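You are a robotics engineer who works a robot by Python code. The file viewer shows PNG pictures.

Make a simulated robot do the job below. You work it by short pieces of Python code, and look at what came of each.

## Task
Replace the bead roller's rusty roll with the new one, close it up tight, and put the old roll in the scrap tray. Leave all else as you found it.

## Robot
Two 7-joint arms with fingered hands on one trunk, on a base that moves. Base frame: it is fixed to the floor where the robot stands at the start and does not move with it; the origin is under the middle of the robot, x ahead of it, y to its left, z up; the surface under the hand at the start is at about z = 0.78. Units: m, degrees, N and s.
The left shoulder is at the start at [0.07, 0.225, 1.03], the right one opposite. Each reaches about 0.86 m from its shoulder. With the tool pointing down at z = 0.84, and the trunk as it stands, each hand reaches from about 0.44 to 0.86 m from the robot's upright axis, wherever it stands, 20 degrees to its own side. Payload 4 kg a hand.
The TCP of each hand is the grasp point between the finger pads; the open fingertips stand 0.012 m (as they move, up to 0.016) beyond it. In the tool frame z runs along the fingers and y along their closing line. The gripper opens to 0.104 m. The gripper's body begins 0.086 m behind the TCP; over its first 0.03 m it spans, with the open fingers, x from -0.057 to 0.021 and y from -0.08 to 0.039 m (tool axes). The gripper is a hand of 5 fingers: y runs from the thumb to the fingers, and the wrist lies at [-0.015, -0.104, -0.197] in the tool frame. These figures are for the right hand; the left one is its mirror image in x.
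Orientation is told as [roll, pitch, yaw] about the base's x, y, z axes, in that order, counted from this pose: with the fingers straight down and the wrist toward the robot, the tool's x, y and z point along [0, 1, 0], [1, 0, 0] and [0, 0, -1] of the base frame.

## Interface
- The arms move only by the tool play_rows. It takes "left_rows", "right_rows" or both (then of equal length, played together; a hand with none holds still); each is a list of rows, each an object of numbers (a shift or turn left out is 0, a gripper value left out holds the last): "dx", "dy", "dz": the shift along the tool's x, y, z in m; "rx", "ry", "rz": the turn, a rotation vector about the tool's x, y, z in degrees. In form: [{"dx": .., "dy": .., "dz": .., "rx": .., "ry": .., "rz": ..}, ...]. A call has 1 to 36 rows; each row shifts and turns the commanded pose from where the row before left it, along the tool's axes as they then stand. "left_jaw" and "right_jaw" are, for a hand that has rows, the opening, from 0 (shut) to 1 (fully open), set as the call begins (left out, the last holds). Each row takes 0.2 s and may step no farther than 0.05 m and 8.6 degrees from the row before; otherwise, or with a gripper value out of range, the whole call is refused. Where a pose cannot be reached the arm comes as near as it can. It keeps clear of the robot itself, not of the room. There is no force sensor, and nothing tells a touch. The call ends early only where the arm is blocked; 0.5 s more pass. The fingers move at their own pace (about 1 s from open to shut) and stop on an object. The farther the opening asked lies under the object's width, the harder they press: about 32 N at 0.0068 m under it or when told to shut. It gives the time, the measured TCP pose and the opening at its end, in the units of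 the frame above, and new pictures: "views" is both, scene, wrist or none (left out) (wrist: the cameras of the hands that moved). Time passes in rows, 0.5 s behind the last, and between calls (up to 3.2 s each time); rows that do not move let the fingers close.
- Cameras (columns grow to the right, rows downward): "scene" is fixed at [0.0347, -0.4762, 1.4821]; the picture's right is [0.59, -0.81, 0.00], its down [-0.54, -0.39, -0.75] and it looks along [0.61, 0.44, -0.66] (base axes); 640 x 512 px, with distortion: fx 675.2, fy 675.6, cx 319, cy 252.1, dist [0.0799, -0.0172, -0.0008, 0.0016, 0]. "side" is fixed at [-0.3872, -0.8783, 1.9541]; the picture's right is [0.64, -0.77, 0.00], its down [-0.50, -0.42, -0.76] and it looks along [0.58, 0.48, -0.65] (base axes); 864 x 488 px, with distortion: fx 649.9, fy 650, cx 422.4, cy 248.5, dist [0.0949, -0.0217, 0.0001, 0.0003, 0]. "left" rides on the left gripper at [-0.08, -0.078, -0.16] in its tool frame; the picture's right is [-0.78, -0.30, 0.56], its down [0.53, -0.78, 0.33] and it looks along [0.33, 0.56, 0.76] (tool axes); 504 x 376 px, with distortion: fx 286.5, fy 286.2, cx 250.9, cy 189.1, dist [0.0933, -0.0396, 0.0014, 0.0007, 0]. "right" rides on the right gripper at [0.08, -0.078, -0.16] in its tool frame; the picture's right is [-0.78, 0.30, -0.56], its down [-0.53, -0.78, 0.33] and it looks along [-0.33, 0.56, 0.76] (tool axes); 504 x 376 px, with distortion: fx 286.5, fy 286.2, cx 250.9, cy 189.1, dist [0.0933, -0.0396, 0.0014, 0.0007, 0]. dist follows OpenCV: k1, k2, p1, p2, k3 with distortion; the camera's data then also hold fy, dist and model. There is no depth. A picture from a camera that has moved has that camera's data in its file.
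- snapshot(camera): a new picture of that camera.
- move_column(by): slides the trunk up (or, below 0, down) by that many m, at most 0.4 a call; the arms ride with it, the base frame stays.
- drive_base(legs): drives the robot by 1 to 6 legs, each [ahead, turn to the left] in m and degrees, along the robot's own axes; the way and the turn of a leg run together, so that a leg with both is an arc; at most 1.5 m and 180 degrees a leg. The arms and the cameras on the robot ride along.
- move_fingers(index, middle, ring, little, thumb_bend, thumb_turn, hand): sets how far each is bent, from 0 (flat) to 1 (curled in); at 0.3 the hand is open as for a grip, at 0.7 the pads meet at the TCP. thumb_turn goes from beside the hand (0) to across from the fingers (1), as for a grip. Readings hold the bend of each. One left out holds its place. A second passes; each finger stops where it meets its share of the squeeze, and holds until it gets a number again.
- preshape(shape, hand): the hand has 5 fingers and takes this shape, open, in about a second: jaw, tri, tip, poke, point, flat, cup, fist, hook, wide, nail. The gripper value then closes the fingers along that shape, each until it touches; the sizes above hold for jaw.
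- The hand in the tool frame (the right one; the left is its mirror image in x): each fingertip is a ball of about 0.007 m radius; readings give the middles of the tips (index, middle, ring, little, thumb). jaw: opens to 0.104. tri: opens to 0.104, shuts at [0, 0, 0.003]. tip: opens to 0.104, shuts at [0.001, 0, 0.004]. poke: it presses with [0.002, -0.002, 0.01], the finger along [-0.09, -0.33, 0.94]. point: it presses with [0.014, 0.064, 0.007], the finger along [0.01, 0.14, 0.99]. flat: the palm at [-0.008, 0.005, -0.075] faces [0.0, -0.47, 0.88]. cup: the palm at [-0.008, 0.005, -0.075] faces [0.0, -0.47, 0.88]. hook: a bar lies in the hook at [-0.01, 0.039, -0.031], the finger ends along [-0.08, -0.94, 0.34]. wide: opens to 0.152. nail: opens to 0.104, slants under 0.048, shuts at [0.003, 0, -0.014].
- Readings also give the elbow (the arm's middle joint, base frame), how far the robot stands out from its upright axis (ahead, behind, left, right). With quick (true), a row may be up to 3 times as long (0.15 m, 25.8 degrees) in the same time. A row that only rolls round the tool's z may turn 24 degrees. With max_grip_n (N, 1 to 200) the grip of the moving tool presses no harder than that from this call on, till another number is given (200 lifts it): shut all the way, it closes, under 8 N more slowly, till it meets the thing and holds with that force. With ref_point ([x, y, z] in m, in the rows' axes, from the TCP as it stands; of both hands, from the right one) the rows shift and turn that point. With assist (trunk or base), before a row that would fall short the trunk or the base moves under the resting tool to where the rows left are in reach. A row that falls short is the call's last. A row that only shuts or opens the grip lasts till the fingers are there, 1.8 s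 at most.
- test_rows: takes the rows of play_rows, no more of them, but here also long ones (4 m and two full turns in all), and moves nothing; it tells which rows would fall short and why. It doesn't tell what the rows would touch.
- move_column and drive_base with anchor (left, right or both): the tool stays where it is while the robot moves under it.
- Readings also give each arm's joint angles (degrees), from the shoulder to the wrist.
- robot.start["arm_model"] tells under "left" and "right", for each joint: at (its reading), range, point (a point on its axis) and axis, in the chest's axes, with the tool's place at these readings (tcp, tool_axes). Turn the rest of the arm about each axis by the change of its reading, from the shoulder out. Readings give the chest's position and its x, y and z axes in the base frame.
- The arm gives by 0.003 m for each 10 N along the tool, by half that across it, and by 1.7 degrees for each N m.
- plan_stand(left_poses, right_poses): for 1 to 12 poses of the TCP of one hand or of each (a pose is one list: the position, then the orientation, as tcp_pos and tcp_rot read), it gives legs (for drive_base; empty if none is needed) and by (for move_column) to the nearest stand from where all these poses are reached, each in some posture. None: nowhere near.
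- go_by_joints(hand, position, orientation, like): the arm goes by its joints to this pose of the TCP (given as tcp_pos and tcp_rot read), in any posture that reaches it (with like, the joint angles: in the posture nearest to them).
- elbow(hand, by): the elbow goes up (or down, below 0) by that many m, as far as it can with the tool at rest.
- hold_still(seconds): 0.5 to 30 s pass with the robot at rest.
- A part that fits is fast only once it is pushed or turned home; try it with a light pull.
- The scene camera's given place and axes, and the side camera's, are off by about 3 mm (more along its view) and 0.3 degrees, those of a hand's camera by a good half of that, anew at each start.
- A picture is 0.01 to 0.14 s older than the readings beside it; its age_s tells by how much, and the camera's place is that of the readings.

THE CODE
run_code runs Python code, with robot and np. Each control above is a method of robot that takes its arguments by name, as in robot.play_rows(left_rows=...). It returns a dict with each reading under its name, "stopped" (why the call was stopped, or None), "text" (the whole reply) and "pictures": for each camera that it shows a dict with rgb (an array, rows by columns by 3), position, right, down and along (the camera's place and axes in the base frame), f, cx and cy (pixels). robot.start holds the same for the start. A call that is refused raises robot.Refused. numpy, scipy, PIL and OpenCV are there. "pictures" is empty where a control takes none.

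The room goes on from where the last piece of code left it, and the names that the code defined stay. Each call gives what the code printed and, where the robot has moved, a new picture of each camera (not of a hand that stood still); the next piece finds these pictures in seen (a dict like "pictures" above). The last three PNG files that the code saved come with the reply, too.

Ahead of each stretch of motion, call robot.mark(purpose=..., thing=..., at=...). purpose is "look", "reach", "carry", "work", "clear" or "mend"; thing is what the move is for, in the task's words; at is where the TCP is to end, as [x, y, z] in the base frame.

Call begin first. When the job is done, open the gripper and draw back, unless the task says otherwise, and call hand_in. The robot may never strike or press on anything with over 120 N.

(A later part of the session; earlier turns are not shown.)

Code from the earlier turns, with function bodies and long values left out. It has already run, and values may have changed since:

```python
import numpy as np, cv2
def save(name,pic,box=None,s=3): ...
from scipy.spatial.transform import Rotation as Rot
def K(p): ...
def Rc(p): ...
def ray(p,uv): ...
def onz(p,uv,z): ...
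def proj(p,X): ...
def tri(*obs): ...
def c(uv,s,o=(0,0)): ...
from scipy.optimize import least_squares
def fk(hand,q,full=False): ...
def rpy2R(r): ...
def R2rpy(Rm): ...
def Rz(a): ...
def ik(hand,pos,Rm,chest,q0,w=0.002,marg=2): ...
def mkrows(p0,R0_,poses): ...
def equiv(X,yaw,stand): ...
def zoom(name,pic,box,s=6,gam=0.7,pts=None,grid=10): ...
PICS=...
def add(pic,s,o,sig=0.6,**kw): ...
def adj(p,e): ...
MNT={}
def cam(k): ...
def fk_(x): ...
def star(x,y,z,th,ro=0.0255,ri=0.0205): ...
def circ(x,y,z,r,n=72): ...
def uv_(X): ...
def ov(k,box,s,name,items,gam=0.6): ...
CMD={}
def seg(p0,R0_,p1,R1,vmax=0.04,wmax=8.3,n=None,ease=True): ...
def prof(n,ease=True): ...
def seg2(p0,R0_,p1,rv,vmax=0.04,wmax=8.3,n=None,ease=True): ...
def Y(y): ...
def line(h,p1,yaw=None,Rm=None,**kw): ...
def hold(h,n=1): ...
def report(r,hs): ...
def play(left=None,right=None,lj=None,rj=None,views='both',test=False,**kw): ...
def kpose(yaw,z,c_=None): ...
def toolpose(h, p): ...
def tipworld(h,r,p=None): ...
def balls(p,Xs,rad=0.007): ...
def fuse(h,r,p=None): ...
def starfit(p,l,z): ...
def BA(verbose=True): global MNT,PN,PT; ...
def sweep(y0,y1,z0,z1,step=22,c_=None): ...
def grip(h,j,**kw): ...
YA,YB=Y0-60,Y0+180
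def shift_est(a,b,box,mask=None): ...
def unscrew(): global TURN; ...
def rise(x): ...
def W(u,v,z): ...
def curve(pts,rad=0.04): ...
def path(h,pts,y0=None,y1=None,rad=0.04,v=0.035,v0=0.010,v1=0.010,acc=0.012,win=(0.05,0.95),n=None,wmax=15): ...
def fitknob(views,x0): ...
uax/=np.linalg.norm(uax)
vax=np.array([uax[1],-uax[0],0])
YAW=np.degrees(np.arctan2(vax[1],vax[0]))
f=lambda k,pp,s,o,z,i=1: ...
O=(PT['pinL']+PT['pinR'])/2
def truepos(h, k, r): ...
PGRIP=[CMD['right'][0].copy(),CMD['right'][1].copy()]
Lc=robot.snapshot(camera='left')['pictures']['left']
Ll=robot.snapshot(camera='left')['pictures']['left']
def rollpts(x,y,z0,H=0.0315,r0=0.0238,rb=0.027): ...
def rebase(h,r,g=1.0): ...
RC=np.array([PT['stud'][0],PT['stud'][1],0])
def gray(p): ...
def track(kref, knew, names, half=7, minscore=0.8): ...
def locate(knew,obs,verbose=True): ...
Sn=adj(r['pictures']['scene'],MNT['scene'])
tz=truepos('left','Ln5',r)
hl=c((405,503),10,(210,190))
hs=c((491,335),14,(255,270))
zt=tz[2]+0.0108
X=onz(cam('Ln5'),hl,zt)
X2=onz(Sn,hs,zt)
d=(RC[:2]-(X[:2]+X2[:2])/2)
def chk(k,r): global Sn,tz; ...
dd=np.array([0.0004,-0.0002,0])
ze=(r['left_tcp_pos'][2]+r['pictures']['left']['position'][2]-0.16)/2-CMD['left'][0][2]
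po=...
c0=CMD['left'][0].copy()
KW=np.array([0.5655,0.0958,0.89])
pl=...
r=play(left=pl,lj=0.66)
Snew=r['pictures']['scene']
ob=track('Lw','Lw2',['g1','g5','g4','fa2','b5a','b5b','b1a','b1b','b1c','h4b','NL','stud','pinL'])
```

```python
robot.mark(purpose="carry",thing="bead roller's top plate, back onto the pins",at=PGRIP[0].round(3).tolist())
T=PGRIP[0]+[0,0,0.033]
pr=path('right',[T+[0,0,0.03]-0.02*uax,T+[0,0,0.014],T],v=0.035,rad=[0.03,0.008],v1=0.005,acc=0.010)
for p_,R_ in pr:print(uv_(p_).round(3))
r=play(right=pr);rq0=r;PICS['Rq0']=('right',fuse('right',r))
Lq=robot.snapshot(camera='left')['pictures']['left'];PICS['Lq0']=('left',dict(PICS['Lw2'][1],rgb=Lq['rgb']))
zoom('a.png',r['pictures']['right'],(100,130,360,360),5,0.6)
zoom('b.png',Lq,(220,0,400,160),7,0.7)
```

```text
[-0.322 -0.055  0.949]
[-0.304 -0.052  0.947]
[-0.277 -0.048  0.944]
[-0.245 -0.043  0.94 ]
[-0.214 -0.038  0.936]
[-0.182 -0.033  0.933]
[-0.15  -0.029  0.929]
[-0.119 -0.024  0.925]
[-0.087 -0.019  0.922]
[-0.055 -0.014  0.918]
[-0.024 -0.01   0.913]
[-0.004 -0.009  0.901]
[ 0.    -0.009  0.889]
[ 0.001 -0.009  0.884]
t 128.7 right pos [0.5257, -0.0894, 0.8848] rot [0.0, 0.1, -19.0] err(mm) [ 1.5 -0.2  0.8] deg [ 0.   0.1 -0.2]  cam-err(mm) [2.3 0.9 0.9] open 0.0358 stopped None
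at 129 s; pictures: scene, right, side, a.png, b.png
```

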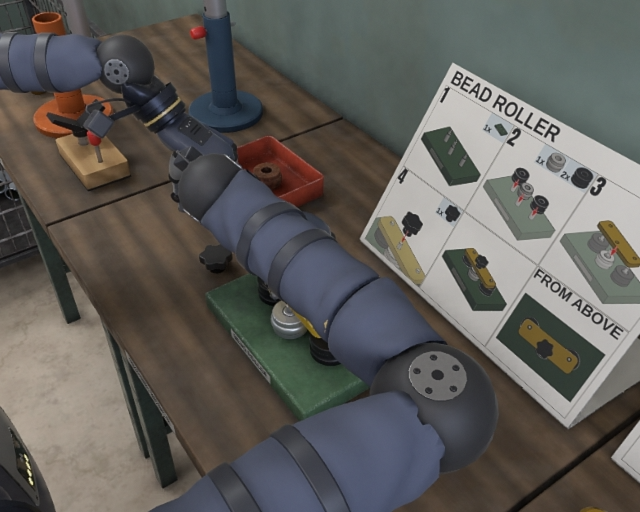

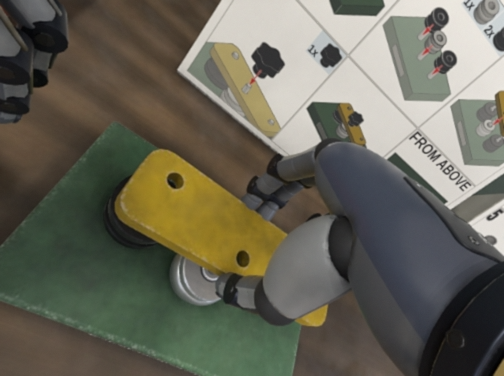

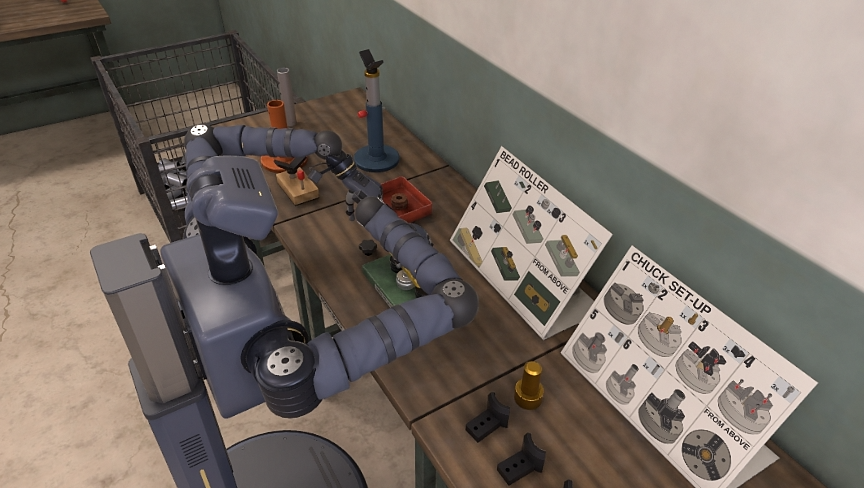

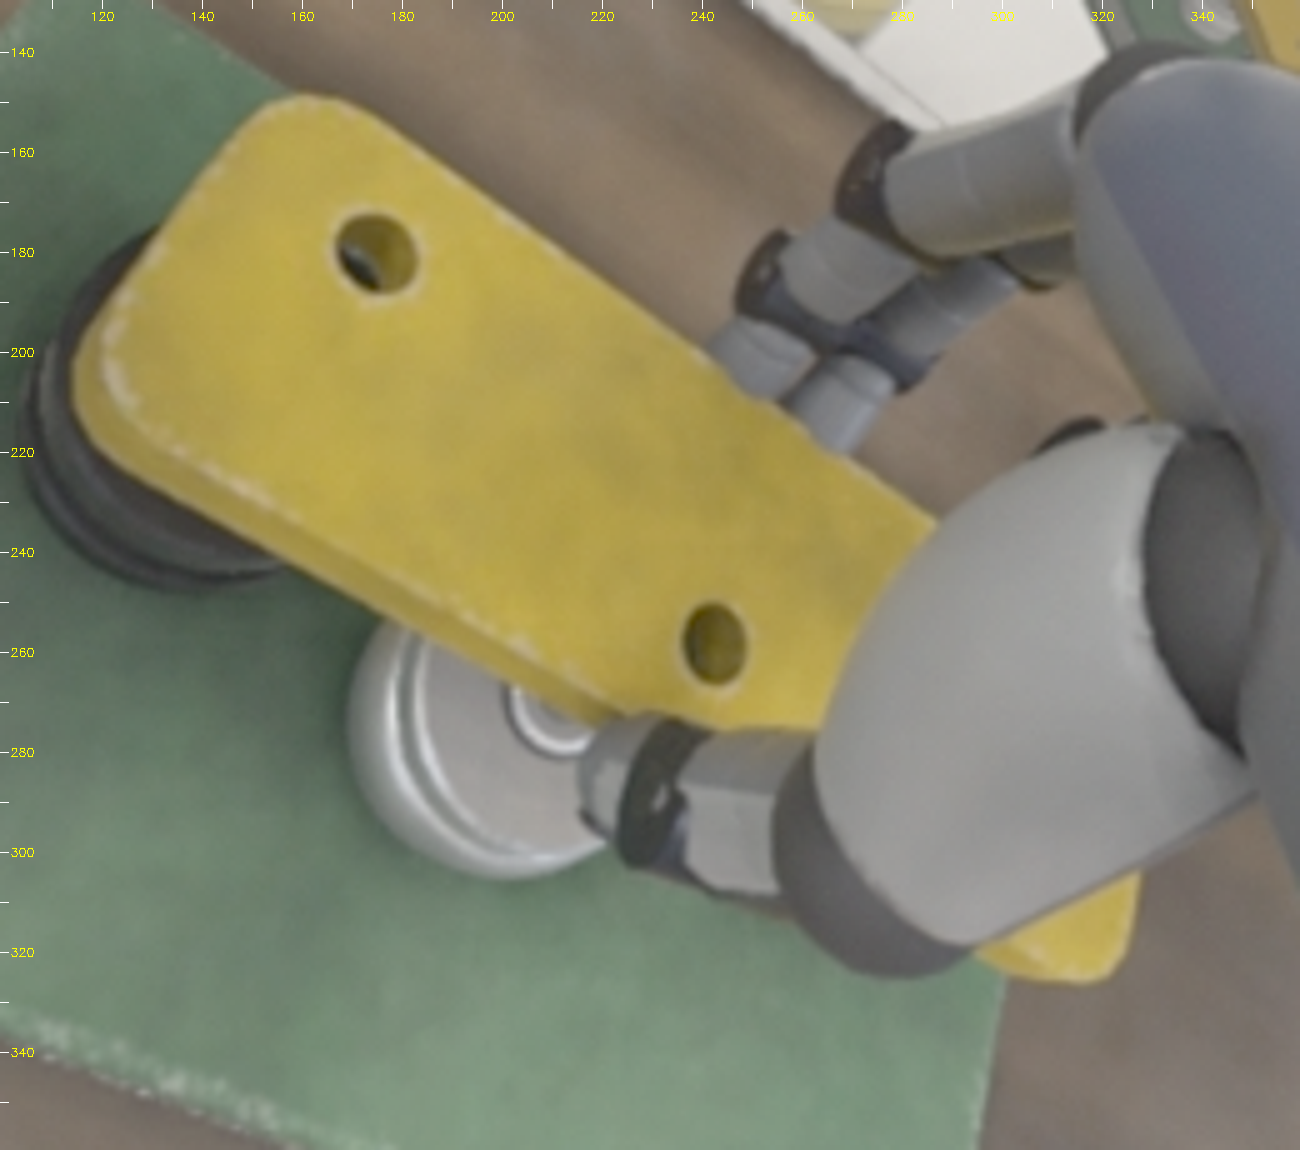

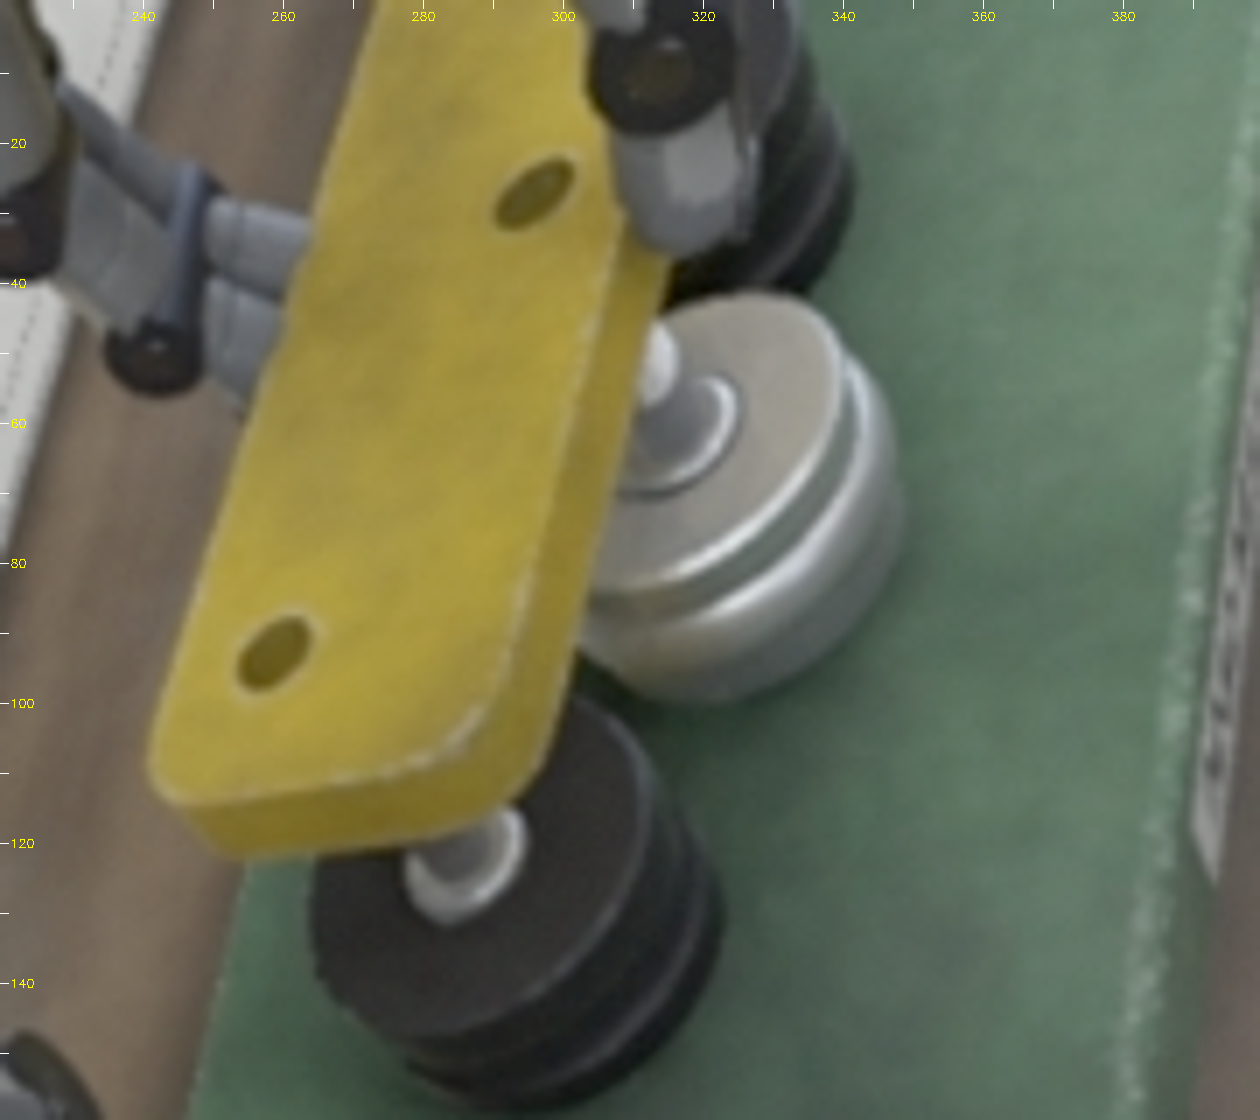

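```python
from scipy.ndimage import map_coordinates
from scipy.spatial import ConvexHull
SH=['g1','g2','g3','sBL','sBLi','b5a','b1b','b2a','b2b','b3a','h4a','h4b','fa1','FL']
for k in('Rg','Rc','Rl','Rq0'):
    ob=track('Rp',k,SH+(['pinL','stud'] if k in('Rg','Rc') else []));locate(k,ob)
LW=['g1','g5','g4','fa2','b5a','b5b','b1a','b1b','b1c','h4b','NL']
PICS['Lc']=('left',dict(PICS['Lw'][1],rgb=Lc['rgb']));PICS['Ll']=('left',dict(PICS['Lw'][1],rgb=Ll['rgb']))
for k in('Lc','Ll','Lq0'):
    ob=track('Lw',k,LW+(['pinL','stud'] if k=='Lc' else []));locate(k,ob)
Bm=np.array([uax,vax,[0,0,1.]]).T;O0=np.array([O[0],O[1],0.8465])
def outline(dim,n=200):
    ul,ur,vn,vf,rc,zt,zb=dim;pts=[]
    for (cx,cy,a0) in((ul-rc,vf-rc,0),(ur+rc,vf-rc,90),(ur+rc,vn+rc,180),(ul-rc,vn+rc,270)):
        a=np.radians(a0+np.linspace(0,90,12));pts+=list(np.c_[cx+rc*np.cos(a),cy+rc*np.sin(a)])
    pts=np.array(pts);return np.vstack([np.c_[pts,np.full(len(pts),zt)],np.c_[pts,np.full(len(pts),zb)]])
def place(Xl,pose): # local (u,v,z) -> world, pose = shift(mm, world) + rotvec(deg, world) about the plate's centre
    return O0+np.array(pose[:3])*1e-3+Rot.from_rotvec(np.radians(pose[3:6])).apply(np.atleast_2d(Xl)@Bm.T)
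def yel(p):
    a=cv2.GaussianBlur(p['rgb'].astype(np.float32),(0,0),0.6);return (a[...,0]-a[...,2])+0.0*a[...,1]
def hullpts(uv,step=3):
    h=uv[ConvexHull(uv).vertices];h=np.vstack([h,h[:1]]);s=np.r_[0,np.cumsum(np.linalg.norm(np.diff(h,axis=0),axis=1))]
    t=np.arange(0,s[-1],step);P_=np.c_[np.interp(t,s,h[:,0]),np.interp(t,s,h[:,1])];T=np.roll(P_,-1,0)-np.roll(P_,1,0);T/=np.linalg.norm(T,axis=1)[:,None]
    return P_,np.c_[T[:,1],-T[:,0]]
EXC={'right':[(215,262,305,330),(262,205,352,298),(235,190,280,226)],'left':[]}
def edges(k,dim,pose,w=5):
    p=cam(k);Ym=yel(PICS[k][1]);P_,N=hullpts(proj(p,place(outline(dim),pose)));out=[];t=np.arange(-w,w+.01,0.25)
    for q,n in zip(P_,N):
        if not(3<q[0]<500 and 3<q[1]<372):continue
        if any(b[0]<q[0]<b[2] and b[1]<q[1]<b[3] for b in EXC[PICS[k][0]]):continue
        v=map_coordinates(Ym,[q[1]+t*n[1],q[0]+t*n[0]],order=1,mode='nearest');hi,lo=v[:5].mean(),v[-5:].mean()
        if hi<55 or hi-lo<35:continue
        g=-np.gradient(v);i=g.argmax();j=slice(max(0,i-8),i+9);gg=np.clip(g[j],0,None)**2;out.append(q+n*(t[j]*gg).sum()/gg.sum())
    return np.array(out)
def sdist(uv,E):
    eq=ConvexHull(uv).equations;return (E@eq[:,:2].T+eq[:,2]).max(1)
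DIM=np.array([0.088,-0.088,-0.034,0.017,0.012,0.006,-0.006])
for it_ in range(3):
    E={k:edges(k,DIM,np.zeros(6),4) for k in('Rc','Lc')}
    s=least_squares(lambda d:np.concatenate([sdist(proj(cam(k),place(outline(d*1e-3),np.zeros(6))),e) for k,e in E.items()]+[(d[5:]-[5.5,-5.5])/2]),DIM*1e3,loss='soft_l1',f_scale=0.5);DIM=s.x*1e-3
print(DIM,np.abs(s.fun).mean(),{k:len(e) for k,e in E.items()})
for k,box,sc,nm in(('Rc',(100,130,360,360),5,'a.png'),('Lc',(220,0,400,160),6,'b.png')):
    zoom(nm,PICS[k][1],box,sc,0.7,[((255,0,0),E[k]),((0,0,255),hullpts(proj(cam(k),place(outline(DIM),np.zeros(6))))[0])])
```

```text
Rg pose corr [ 0.78  0.33 -1.04  0.03 -0.   -0.05] {'g1': [-0.0, -0.1], 'g2': [-0.0, -0.0], 'g3': [-0.1, 0.2], 'sBL': [-0.1, -0.2], 'sBLi': [-0.2, -0.0], 'b5a': [-0.0, -0.0], 'b2a': [0.0, 0.1], 'b2b': [0.1, -0.2], 'b3a': [-0.1, -0.0], 'h4a': [-0.1, -0.0], 'h4b': [-0.0, 0.0], 'fa1': [0.1, -0.0], 'pinL': [0.1, 0.1], 'stud': [0.2, 0.1]}
Rc pose corr [-0.07  0.19 -0.45  0.03 -0.08 -0.04] {'g1': [0.0, -0.1], 'g2': [-0.1, -0.0], 'g3': [-0.2, 0.1], 'sBL': [-0.1, -0.3], 'sBLi': [-0.2, -0.1], 'b5a': [-0.0, -0.0], 'b2a': [-0.0, 0.2], 'b2b': [0.0, -0.1], 'b3a': [-0.1, 0.0], 'h4a': [-0.1, -0.2], 'h4b': [-0.1, -0.1], 'fa1': [0.0, 0.0], 'pinL': [0.2, 0.2], 'stud': [0.3, 0.1]}
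Rl pose corr [-0.28 -0.37 -1.54  0.02 -0.03  0.09] {'g1': [0.1, -0.0], 'g2': [-0.0, 0.1], 'g3': [-0.0, 0.1], 'sBL': [0.1, -0.2], 'sBLi': [-0.0, -0.2], 'b5a': [0.0, -0.0], 'b1b': [0.2, -0.0], 'b2a': [0.0, 0.2], 'b2b': [0.1, 0.0], 'b3a': [-0.0, 0.1], 'h4a': [0.1, -0.2], 'h4b': [0.0, -0.0], 'fa1': [-0.3, 0.3], 'FL': [-0.3, -0.1]}
Rq0 pose corr [-0.75  0.55 -0.56 -0.03 -0.04  0.05] {'g1': [0.0, 0.0], 'g2': [-0.0, 0.0], 'g3': [-0.0, 0.1], 'sBL': [0.0, -0.1], 'sBLi': [-0.1, -0.1], 'b5a': [0.0, 0.1], 'b1b': [0.1, 0.1], 'b2a': [0.0, 0.1], 'b2b': [-0.0, 0.1], 'b3a': [-0.1, 0.1], 'h4a': [0.1, -0.0], 'h4b': [0.0, 0.0], 'fa1': [0.1, 0.0], 'FL': [-0.3, -0.2]}
Lc pose corr [-0.16  0.23 -0.43 -0.   -0.02 -0.02] {'g1': [-0.0, 0.1], 'g5': [-0.0, 0.0], 'b5a': [-0.0, -0.0], 'b5b': [0.0, -0.1], 'b1a': [-0.0, 0.1], 'b1b': [-0.0, 0.0], 'b1c': [-0.0, 0.0], 'h4b': [-0.1, -0.0], 'NL': [0.0, 0.1], 'pinL': [0.2, -0.3], 'stud': [-0.1, 0.1]}
Ll pose corr [-0.7   0.38 -0.04 -0.   -0.04 -0.03] {'g1': [0.0, -0.0], 'g5': [0.0, -0.0], 'g4': [-4.2, 0.2], 'b5a': [0.0, -0.1], 'b5b': [0.1, -0.1], 'b1a': [0.0, 0.0], 'b1b': [0.0, -0.0], 'b1c': [0.1, 0.1], 'h4b': [0.0, -0.1], 'NL': [0.1, 0.1]}
Lq0 pose corr [1.72 0.23 0.17 0.1  0.09 0.11] {'g1': [0.2, 0.1], 'g5': [-0.0, -0.0], 'g4': [-11.1, -9.2], 'b5a': [0.2, 0.2], 'b5b': [1.0, -0.4], 'b1a': [0.0, -0.1], 'b1b': [0.2, 0.0], 'b1c': [0.1, -0.1], 'h4b': [0.3, 0.0], 'NL': [-0.3, 1.2]}
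[ 0.0847 -0.0859 -0.0336  0.0167  0.0124  0.005  -0.0062] 0.21932433691440373 {'Rc': 111, 'Lc': 87}
at 129 s; pictures: a.png, b.png
```

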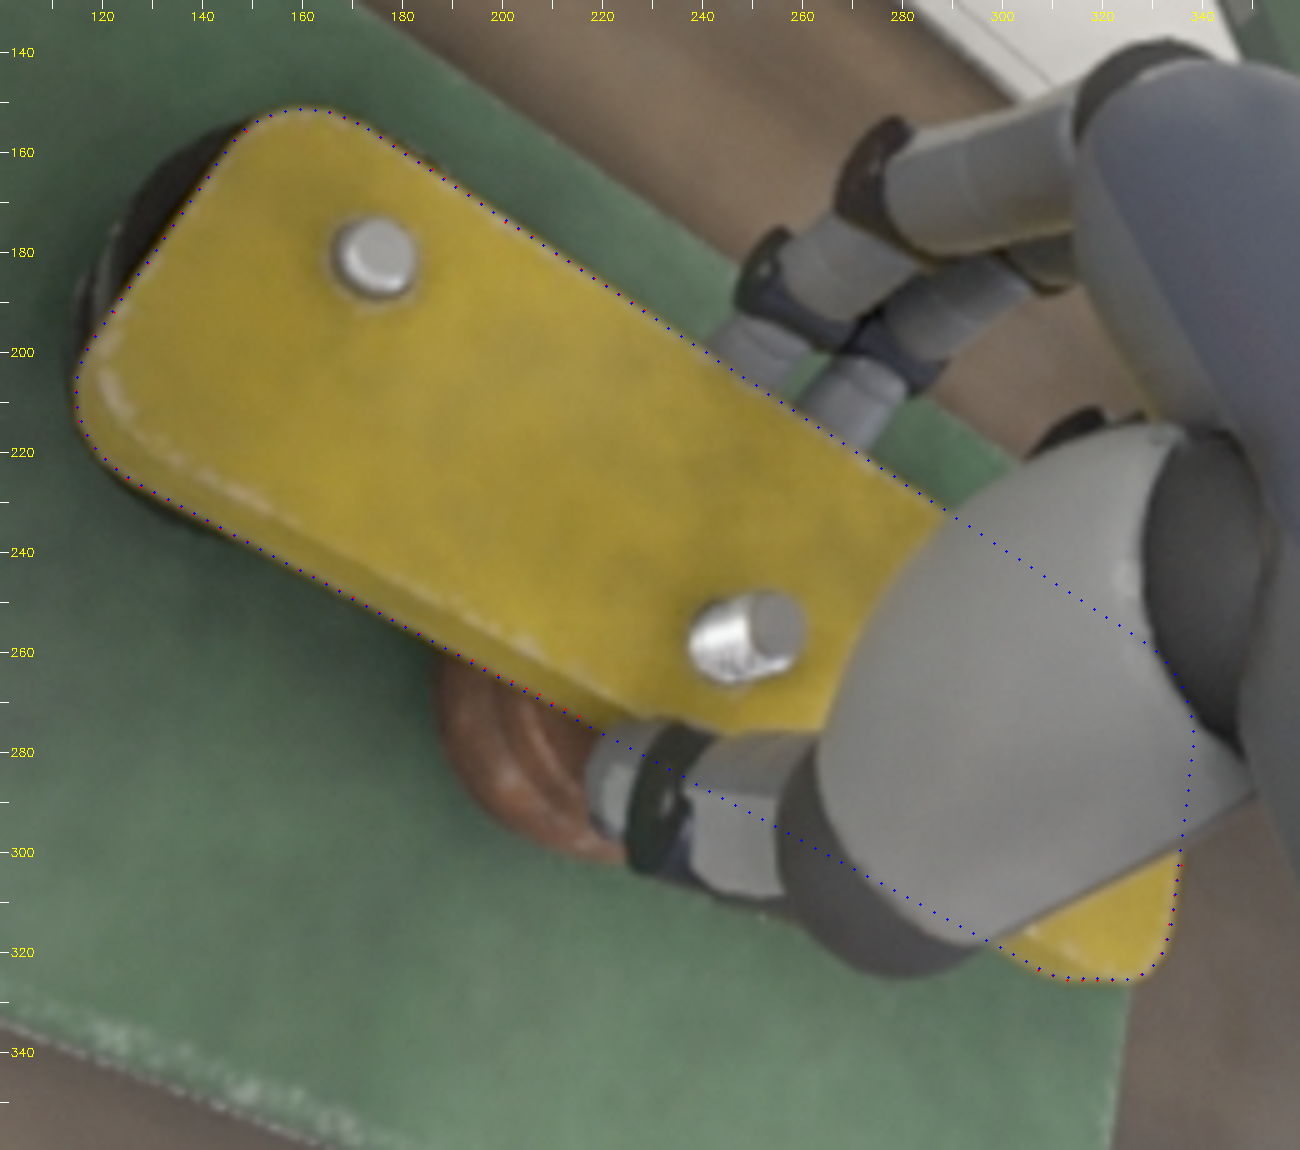

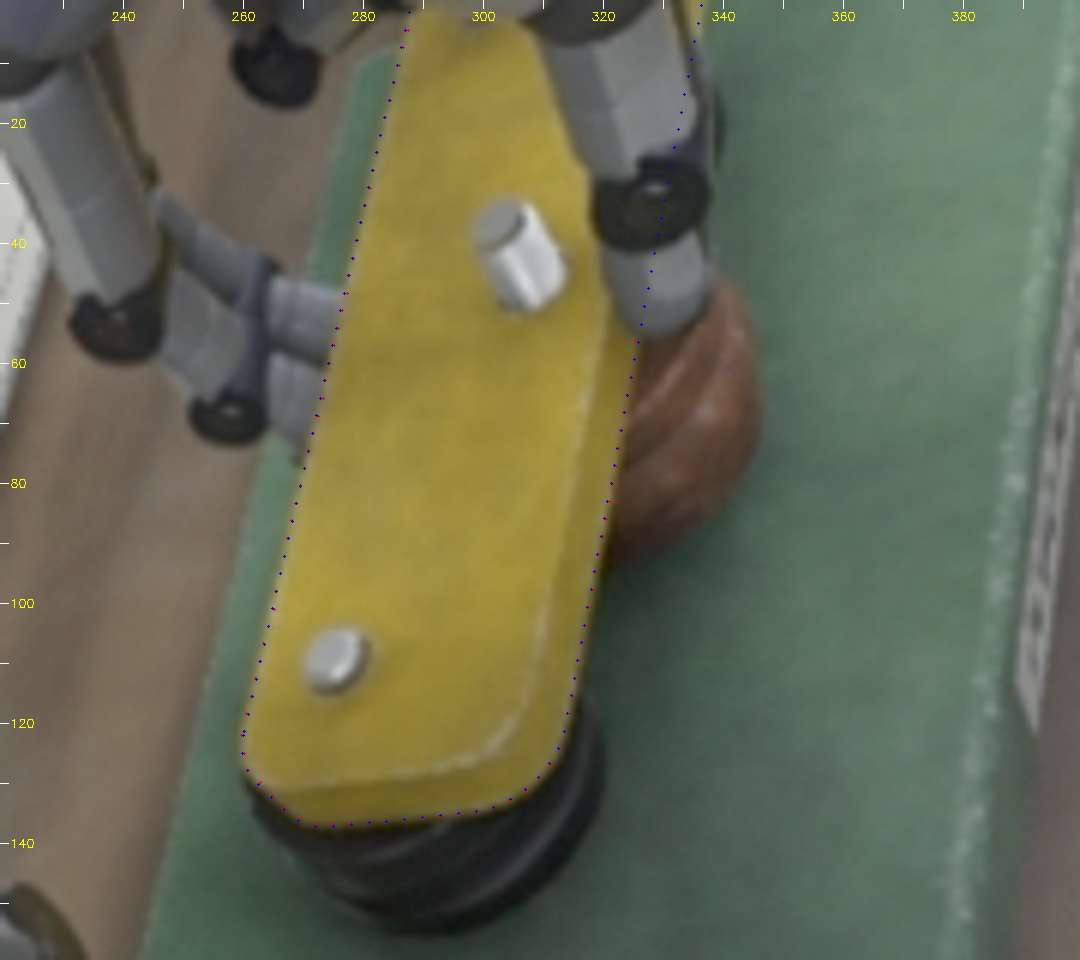

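```python
ob=track('Lw','Lw2',LW);ob['stud']=(c((547,303),7,(230,0)),1);ob['pinL']=(c((349,797),7,(230,0)),1);locate('Lw2',ob)
cw=cam('Lw2')
for n,uv,z in(('x_lab',(394,123),0.795),('x_NL',(383,196),0.805),('x_knob',(311,261),0.81),('x_roll',(343,82),0.825),('x_blk',(305,152),0.82),('x_sh',(287,124),0.84),('x_lab2',(404,35),0.795)):
    PT[n]=onz(cw,np.array(uv,float),z)
def track2(kref,knew,names,half=7,minscore=0.9):
    A,B=gray(PICS[kref][1]),gray(PICS[knew][1]);out={}
    for n in names:
        ua=proj(cam(kref),PT[n])[0];g=np.stack(np.meshgrid(np.arange(-half,half+1),np.arange(-half,half+1)),-1).reshape(-1,2)+ua
        T=map_coordinates(A,[g[:,1],g[:,0]],order=3,mode='nearest');T=(T-T.mean())/T.std()
        def f(v):
            I=map_coordinates(B,[g[:,1]+v[1],g[:,0]+v[0]],order=1,mode='nearest');return (I-I.mean())/(I.std()+1e-6)-T
        s=least_squares(f,[0.13,0.13],jac='3-point');sc=1-(s.fun**2).mean()/2
        if sc>minscore and np.abs(s.x).max()<4: out[n]=(ua+s.x,sc)
    return out
LX=['g1','g5','b5a','b1a','b1b','b1c','h4b','x_lab','x_NL','x_knob','x_roll','x_blk','x_lab2']
def locL(k,verbose=False): locate(k,track2('Lw2',k,LX),verbose)
locL('Lq0',True)
HOL=np.array([[0.0641,0,0.0055],[0,-0.0199,0.0055],[-0.0641,0,0.0055]])
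def fitplate(kr,kl,p0,show=True):
    pose=np.array(p0,float)
    for w in(9,6,4,3):
        E={k:edges(k,DIM,pose,w) for k in(kr,kl)}
        s=least_squares(lambda x:np.concatenate([sdist(proj(cam(k),place(outline(DIM),x)),e) for k,e in E.items()]),pose,loss='soft_l1',f_scale=0.4);pose=s.x
    rv=pose[3:]@Bm;print('pose',pose.round(2),'tilt about u,v,z',rv.round(2),'resid',np.abs(s.fun).mean().round(2),[len(e) for e in E.values()])
    Hb=place(HOL*[1,1,0]+[0,0,-0.0062],pose);H0=place(HOL*[1,1,0]+[0,0,-0.0062],np.zeros(6))
    for nm,a,b in zip(('left','mid','right'),Hb,H0):print(' hole',nm,'du,dv,dz mm',((a-b)@Bm*1e3).round(2))
    if show:
        for k,box,sc,nm in((kr,(100,130,360,360),5,'a.png'),(kl,(220,0,400,160),6,'b.png')):
            hs=np.vstack([place(circ(h[0],h[1],h[2],0.0055,20),pose) for h in HOL])
            zoom(nm,PICS[k][1],box,sc,0.7,[((255,0,0),E[k]),((0,0,255),hullpts(proj(cam(k),place(outline(DIM),pose)))[0]),((0,255,255),proj(cam(k),hs))])
    return pose
pl_=fitplate('Rl','Ll',[0,0,41,0,0,0],False)
pq=fitplate('Rq0','Lq0',[0,0,33,3,-1,0])
```

```text
Lw2 pose corr [ 0.45  0.18 -0.17 -0.02  0.   -0.04] {'g1': [-0.0, 0.1], 'g5': [-0.0, 0.1], 'g4': [-0.1, 0.1], 'fa2': [-0.1, 0.0], 'b5a': [-0.1, 0.1], 'b5b': [-0.1, 0.1], 'b1a': [0.0, 0.1], 'b1b': [0.0, 0.0], 'b1c': [-0.1, 0.0], 'h4b': [0.2, -0.2], 'NL': [0.0, -0.1], 'stud': [-0.0, -0.1], 'pinL': [0.3, 0.1]}
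Lq0 pose corr [1.6  0.54 0.17 0.05 0.07 0.27] {'g1': [0.1, -0.1], 'g5': [0.1, -0.1], 'b5a': [0.1, -0.2], 'b1a': [0.0, -0.2], 'b1b': [0.0, -0.2], 'b1c': [0.1, -0.1], 'h4b': [0.2, -0.2], 'x_lab': [-0.0, 0.1], 'x_NL': [-0.1, 0.6], 'x_roll': [-0.9, 1.4], 'x_blk': [0.3, -0.0], 'x_lab2': [0.4, -0.4]}
pose [ 0.19  0.25 41.57  0.96 -0.52  0.11] tilt about u,v,z [-0.18  1.08  0.11] resid 0.22 [111, 83]
 hole left du,dv,dz mm [ 0.4  -0.   42.78]
 hole mid du,dv,dz mm [ 0.38  0.12 41.51]
 hole right du,dv,dz mm [ 0.43  0.24 40.36]
pose [ 0.8   0.55 31.44  3.43 -1.46 -0.09] tilt about u,v,z [-0.27  3.72 -0.09] resid 0.25 [109, 84]
 hole left du,dv,dz mm [ 1.04  0.71 35.61]
 hole mid du,dv,dz mm [ 1.21  0.61 31.36]
 hole right du,dv,dz mm [ 1.31  0.51 27.29]
at 129 s; pictures: a.png, b.png
```

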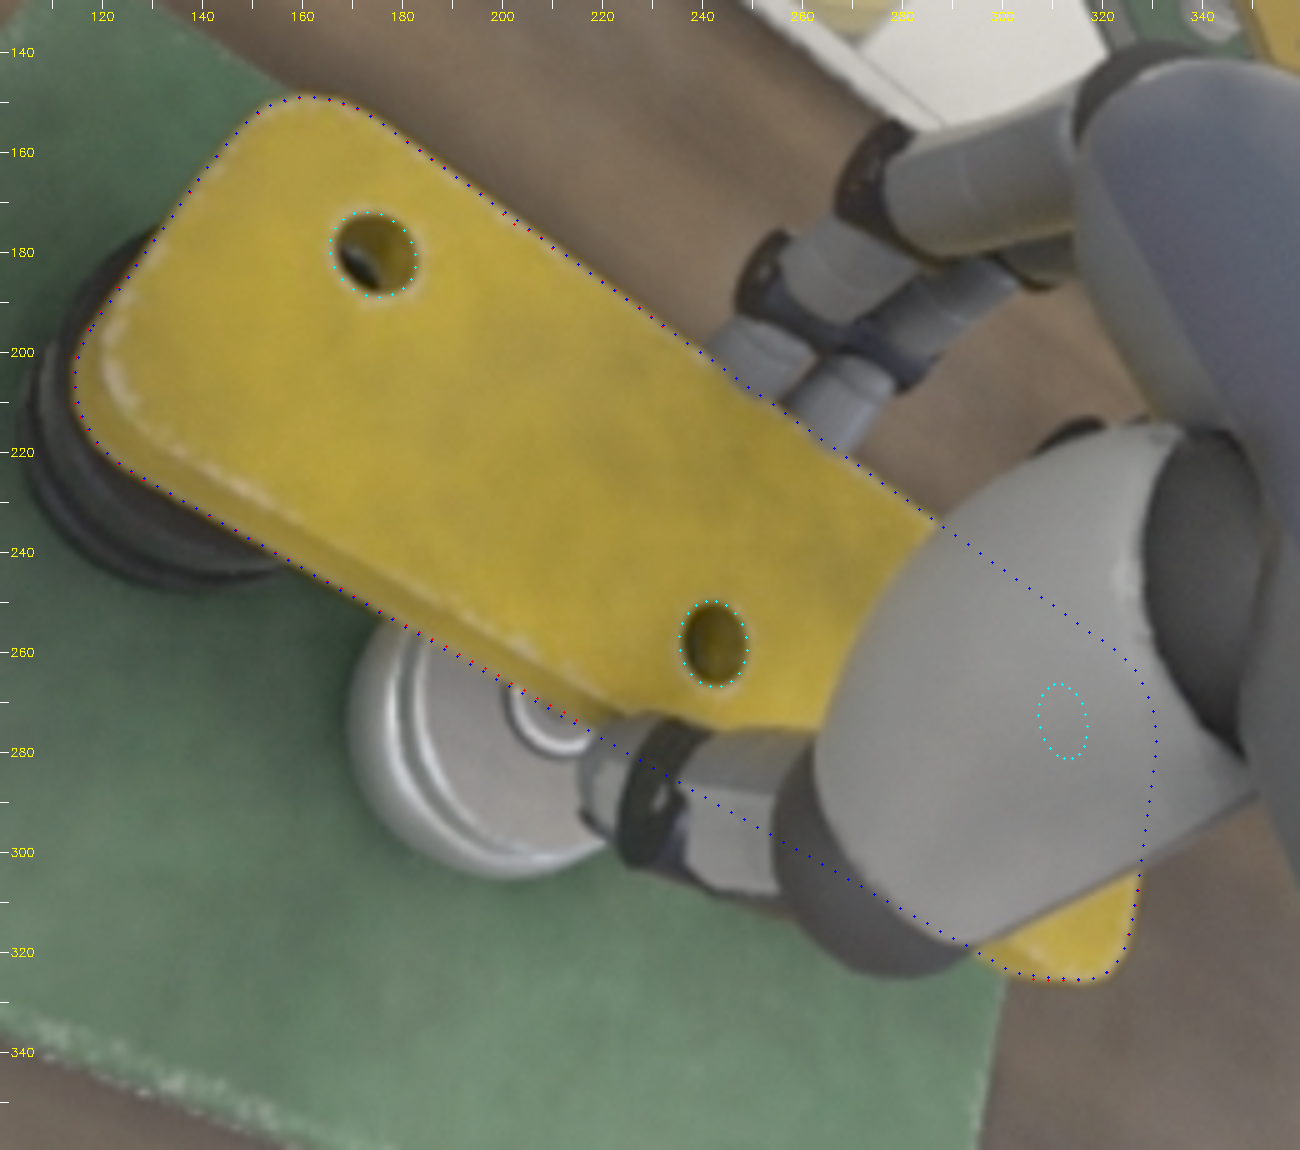

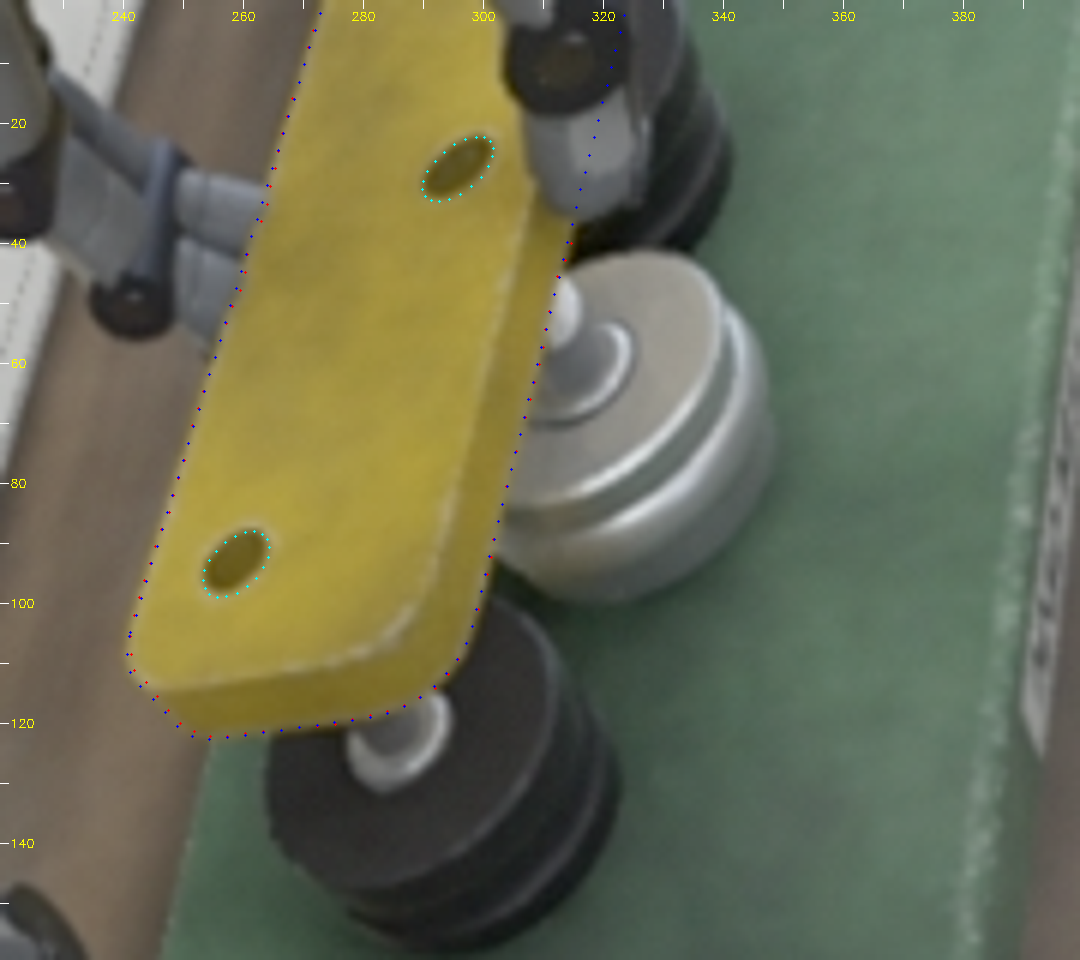

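```python
def plate_target(pose,dz,g=1.0,extra=(0,0)):
    # hand pose that puts the plate level, centred, dz (m) above its seat
    C=O0+pose[:3]*1e-3;dR=Rot.from_rotvec(-np.radians(pose[3:6])*g).as_matrix()
    Cn=C+(np.array([O0[0],O0[1],C[2]])-C)*g+extra[0]*uax+extra[1]*vax;Cn[2]=O0[2]+dz
    p,Rm=CMD['right'];return Cn+dR@(p-C),dR@Rm
p1,R1=plate_target(pq,0.0275)
po=line('right',p1,Rm=R1,n=3)
r=play(right=po);rq1=r
def measure(r,tag,p0,show=True):
    PICS['R'+tag]=('right',fuse('right',r));l=robot.snapshot(camera='left')['pictures']['left'];PICS['L'+tag]=('left',dict(PICS['Lw2'][1],rgb=l['rgb']))
    locate('R'+tag,track('Rp','R'+tag,SH),False);locL('L'+tag)
    return fitplate('R'+tag,'L'+tag,p0,show)
pq=measure(r,'q1',[0,0,27.5,0,0,0])
```

```text
t 129.6 right pos [0.5257, -0.0873, 0.8805] rot [-3.5, 0.6, -18.8] err(mm) [2.1 2.1 0.4] deg [ 0.3  0.2 -0.1]  cam-err(mm) [ 2.6  1.6 -0.8] open 0.0358 stopped None
pose [ 0.8   0.27 28.06  0.17  0.35  0.27] tilt about u,v,z [0.39 0.05 0.27] resid 0.34 [106, 81]
 hole left du,dv,dz mm [ 0.52  0.32 28.11]
 hole mid du,dv,dz mm [ 0.42  0.63 28.2 ]
 hole right du,dv,dz mm [ 0.52  0.94 28.01]
at 130 s; pictures: scene, right, side, a.png, b.png
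```

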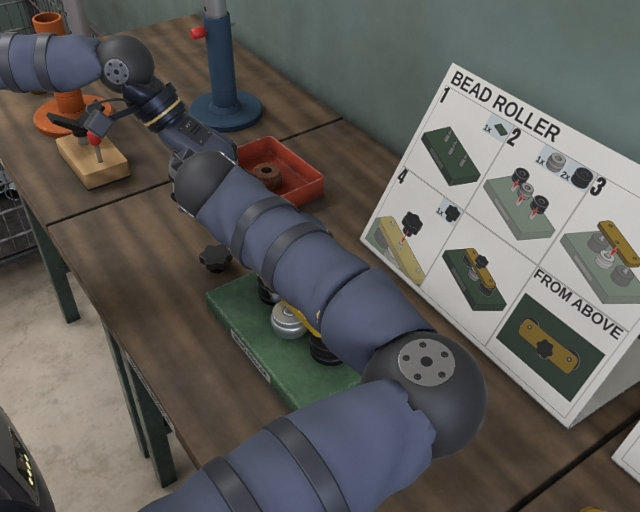

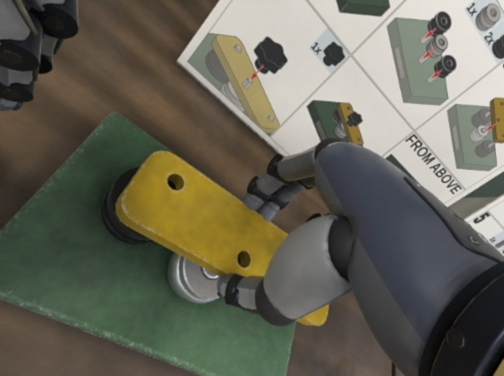

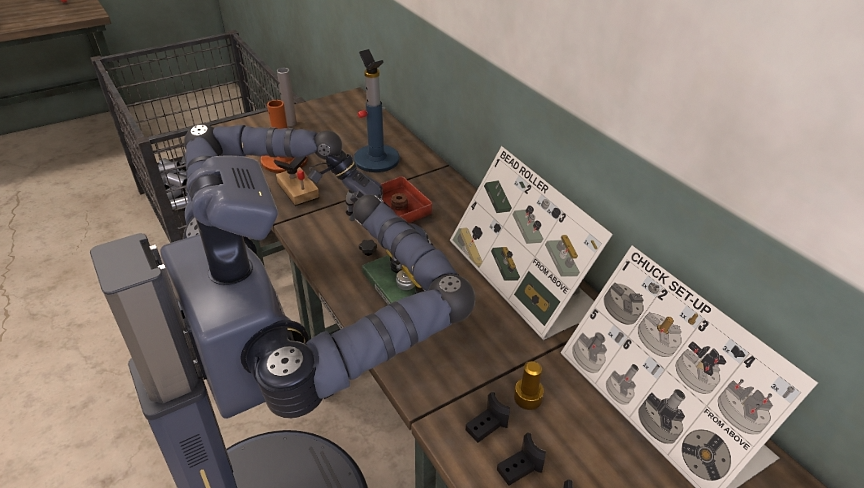

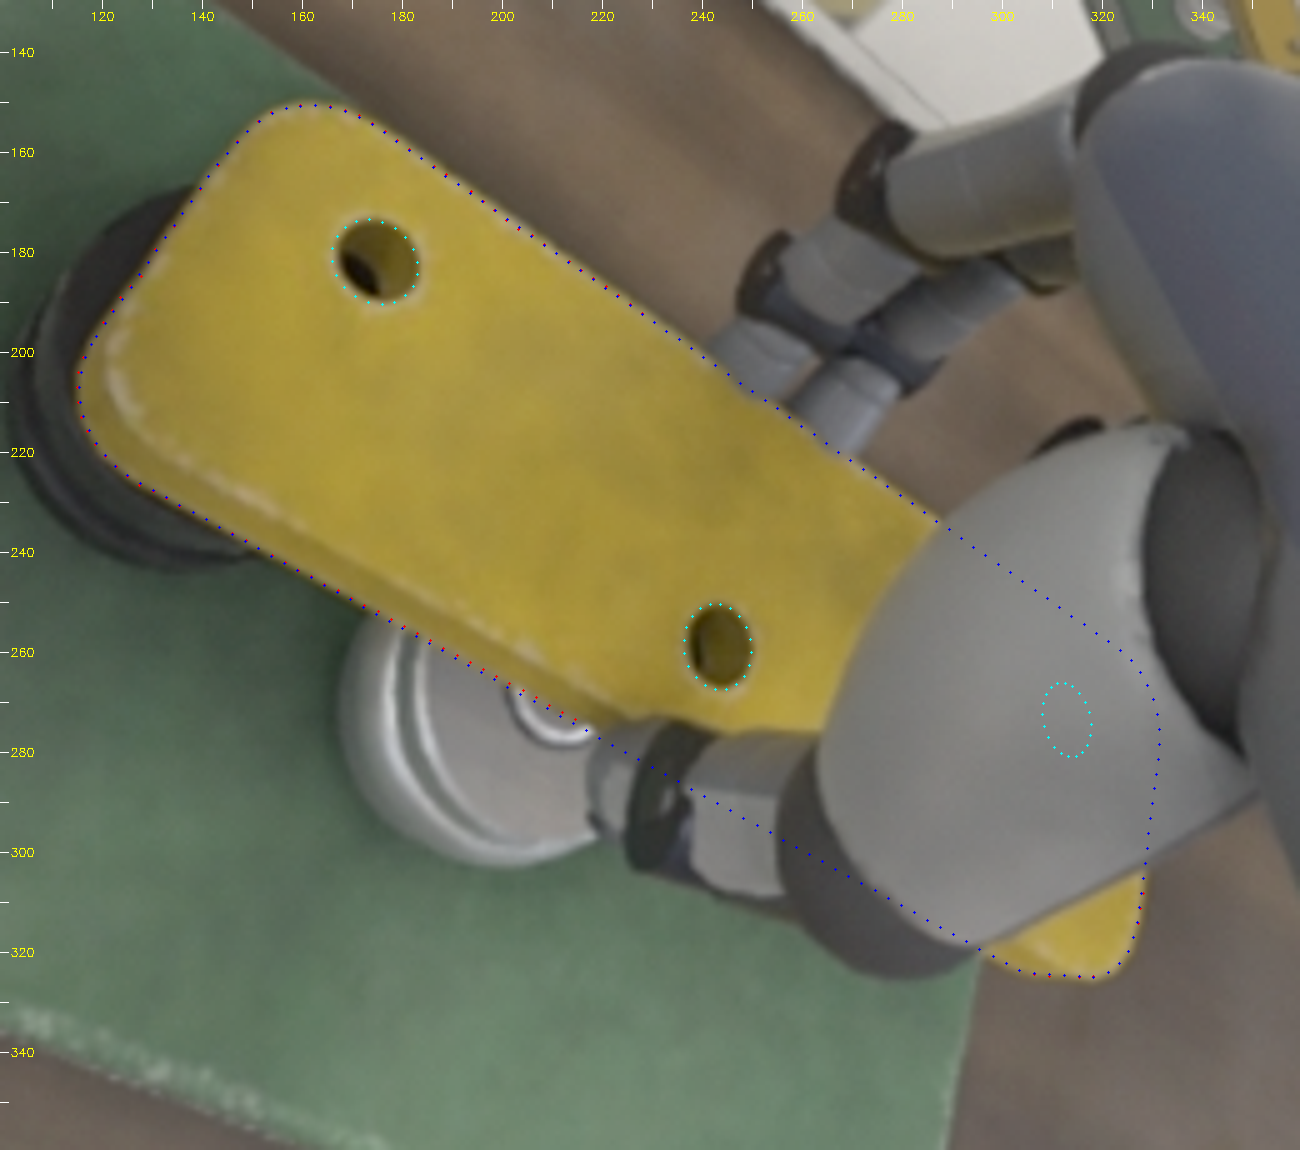

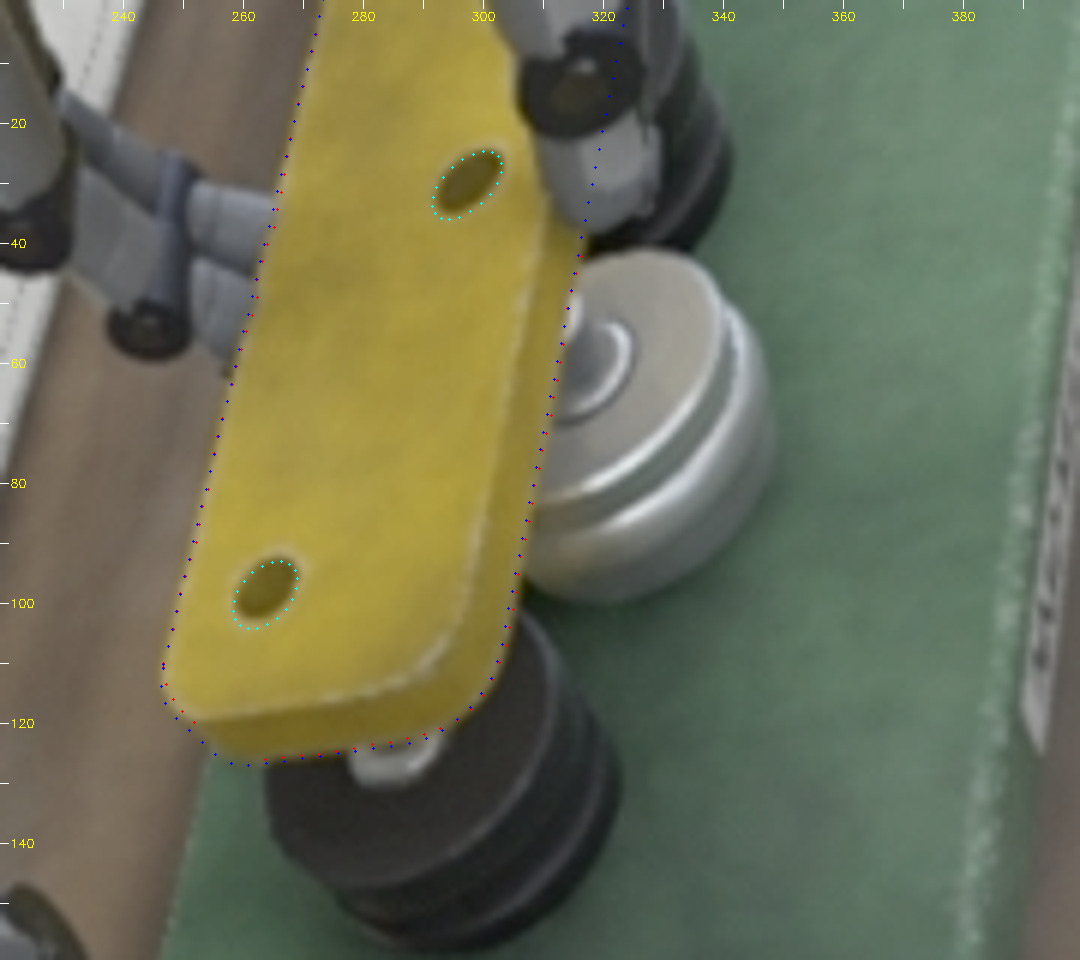

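```python
p1,R1=plate_target(pq,0.0268,g=0.8)
po=[(p1,R1)]+[(p1-[0,0,d],R1) for d in (0.0015,0.003,0.0045)]
r=play(right=po);rq2=r
pq=measure(r,'q2',[0,0,23.5,0,0,0])
```

```text
t 130.7 right pos [0.5246, -0.0885, 0.8749] rot [-4.0, 0.2, -18.9] err(mm) [1.7 1.  0.6] deg [-0.2  0.3  0. ]  cam-err(mm) [2.2 0.3 0.7] open 0.0358 stopped None
pose [-0.49 -0.71 21.96  0.2  -0.07  0.27] tilt about u,v,z [0.   0.21 0.27] resid 0.26 [106, 84]
 hole left du,dv,dz mm [-0.81 -0.53 22.2 ]
 hole mid du,dv,dz mm [-0.9  -0.24 21.96]
 hole right du,dv,dz mm [-0.8   0.06 21.72]
at 131 s; pictures: scene, right, side, a.png, b.png
```

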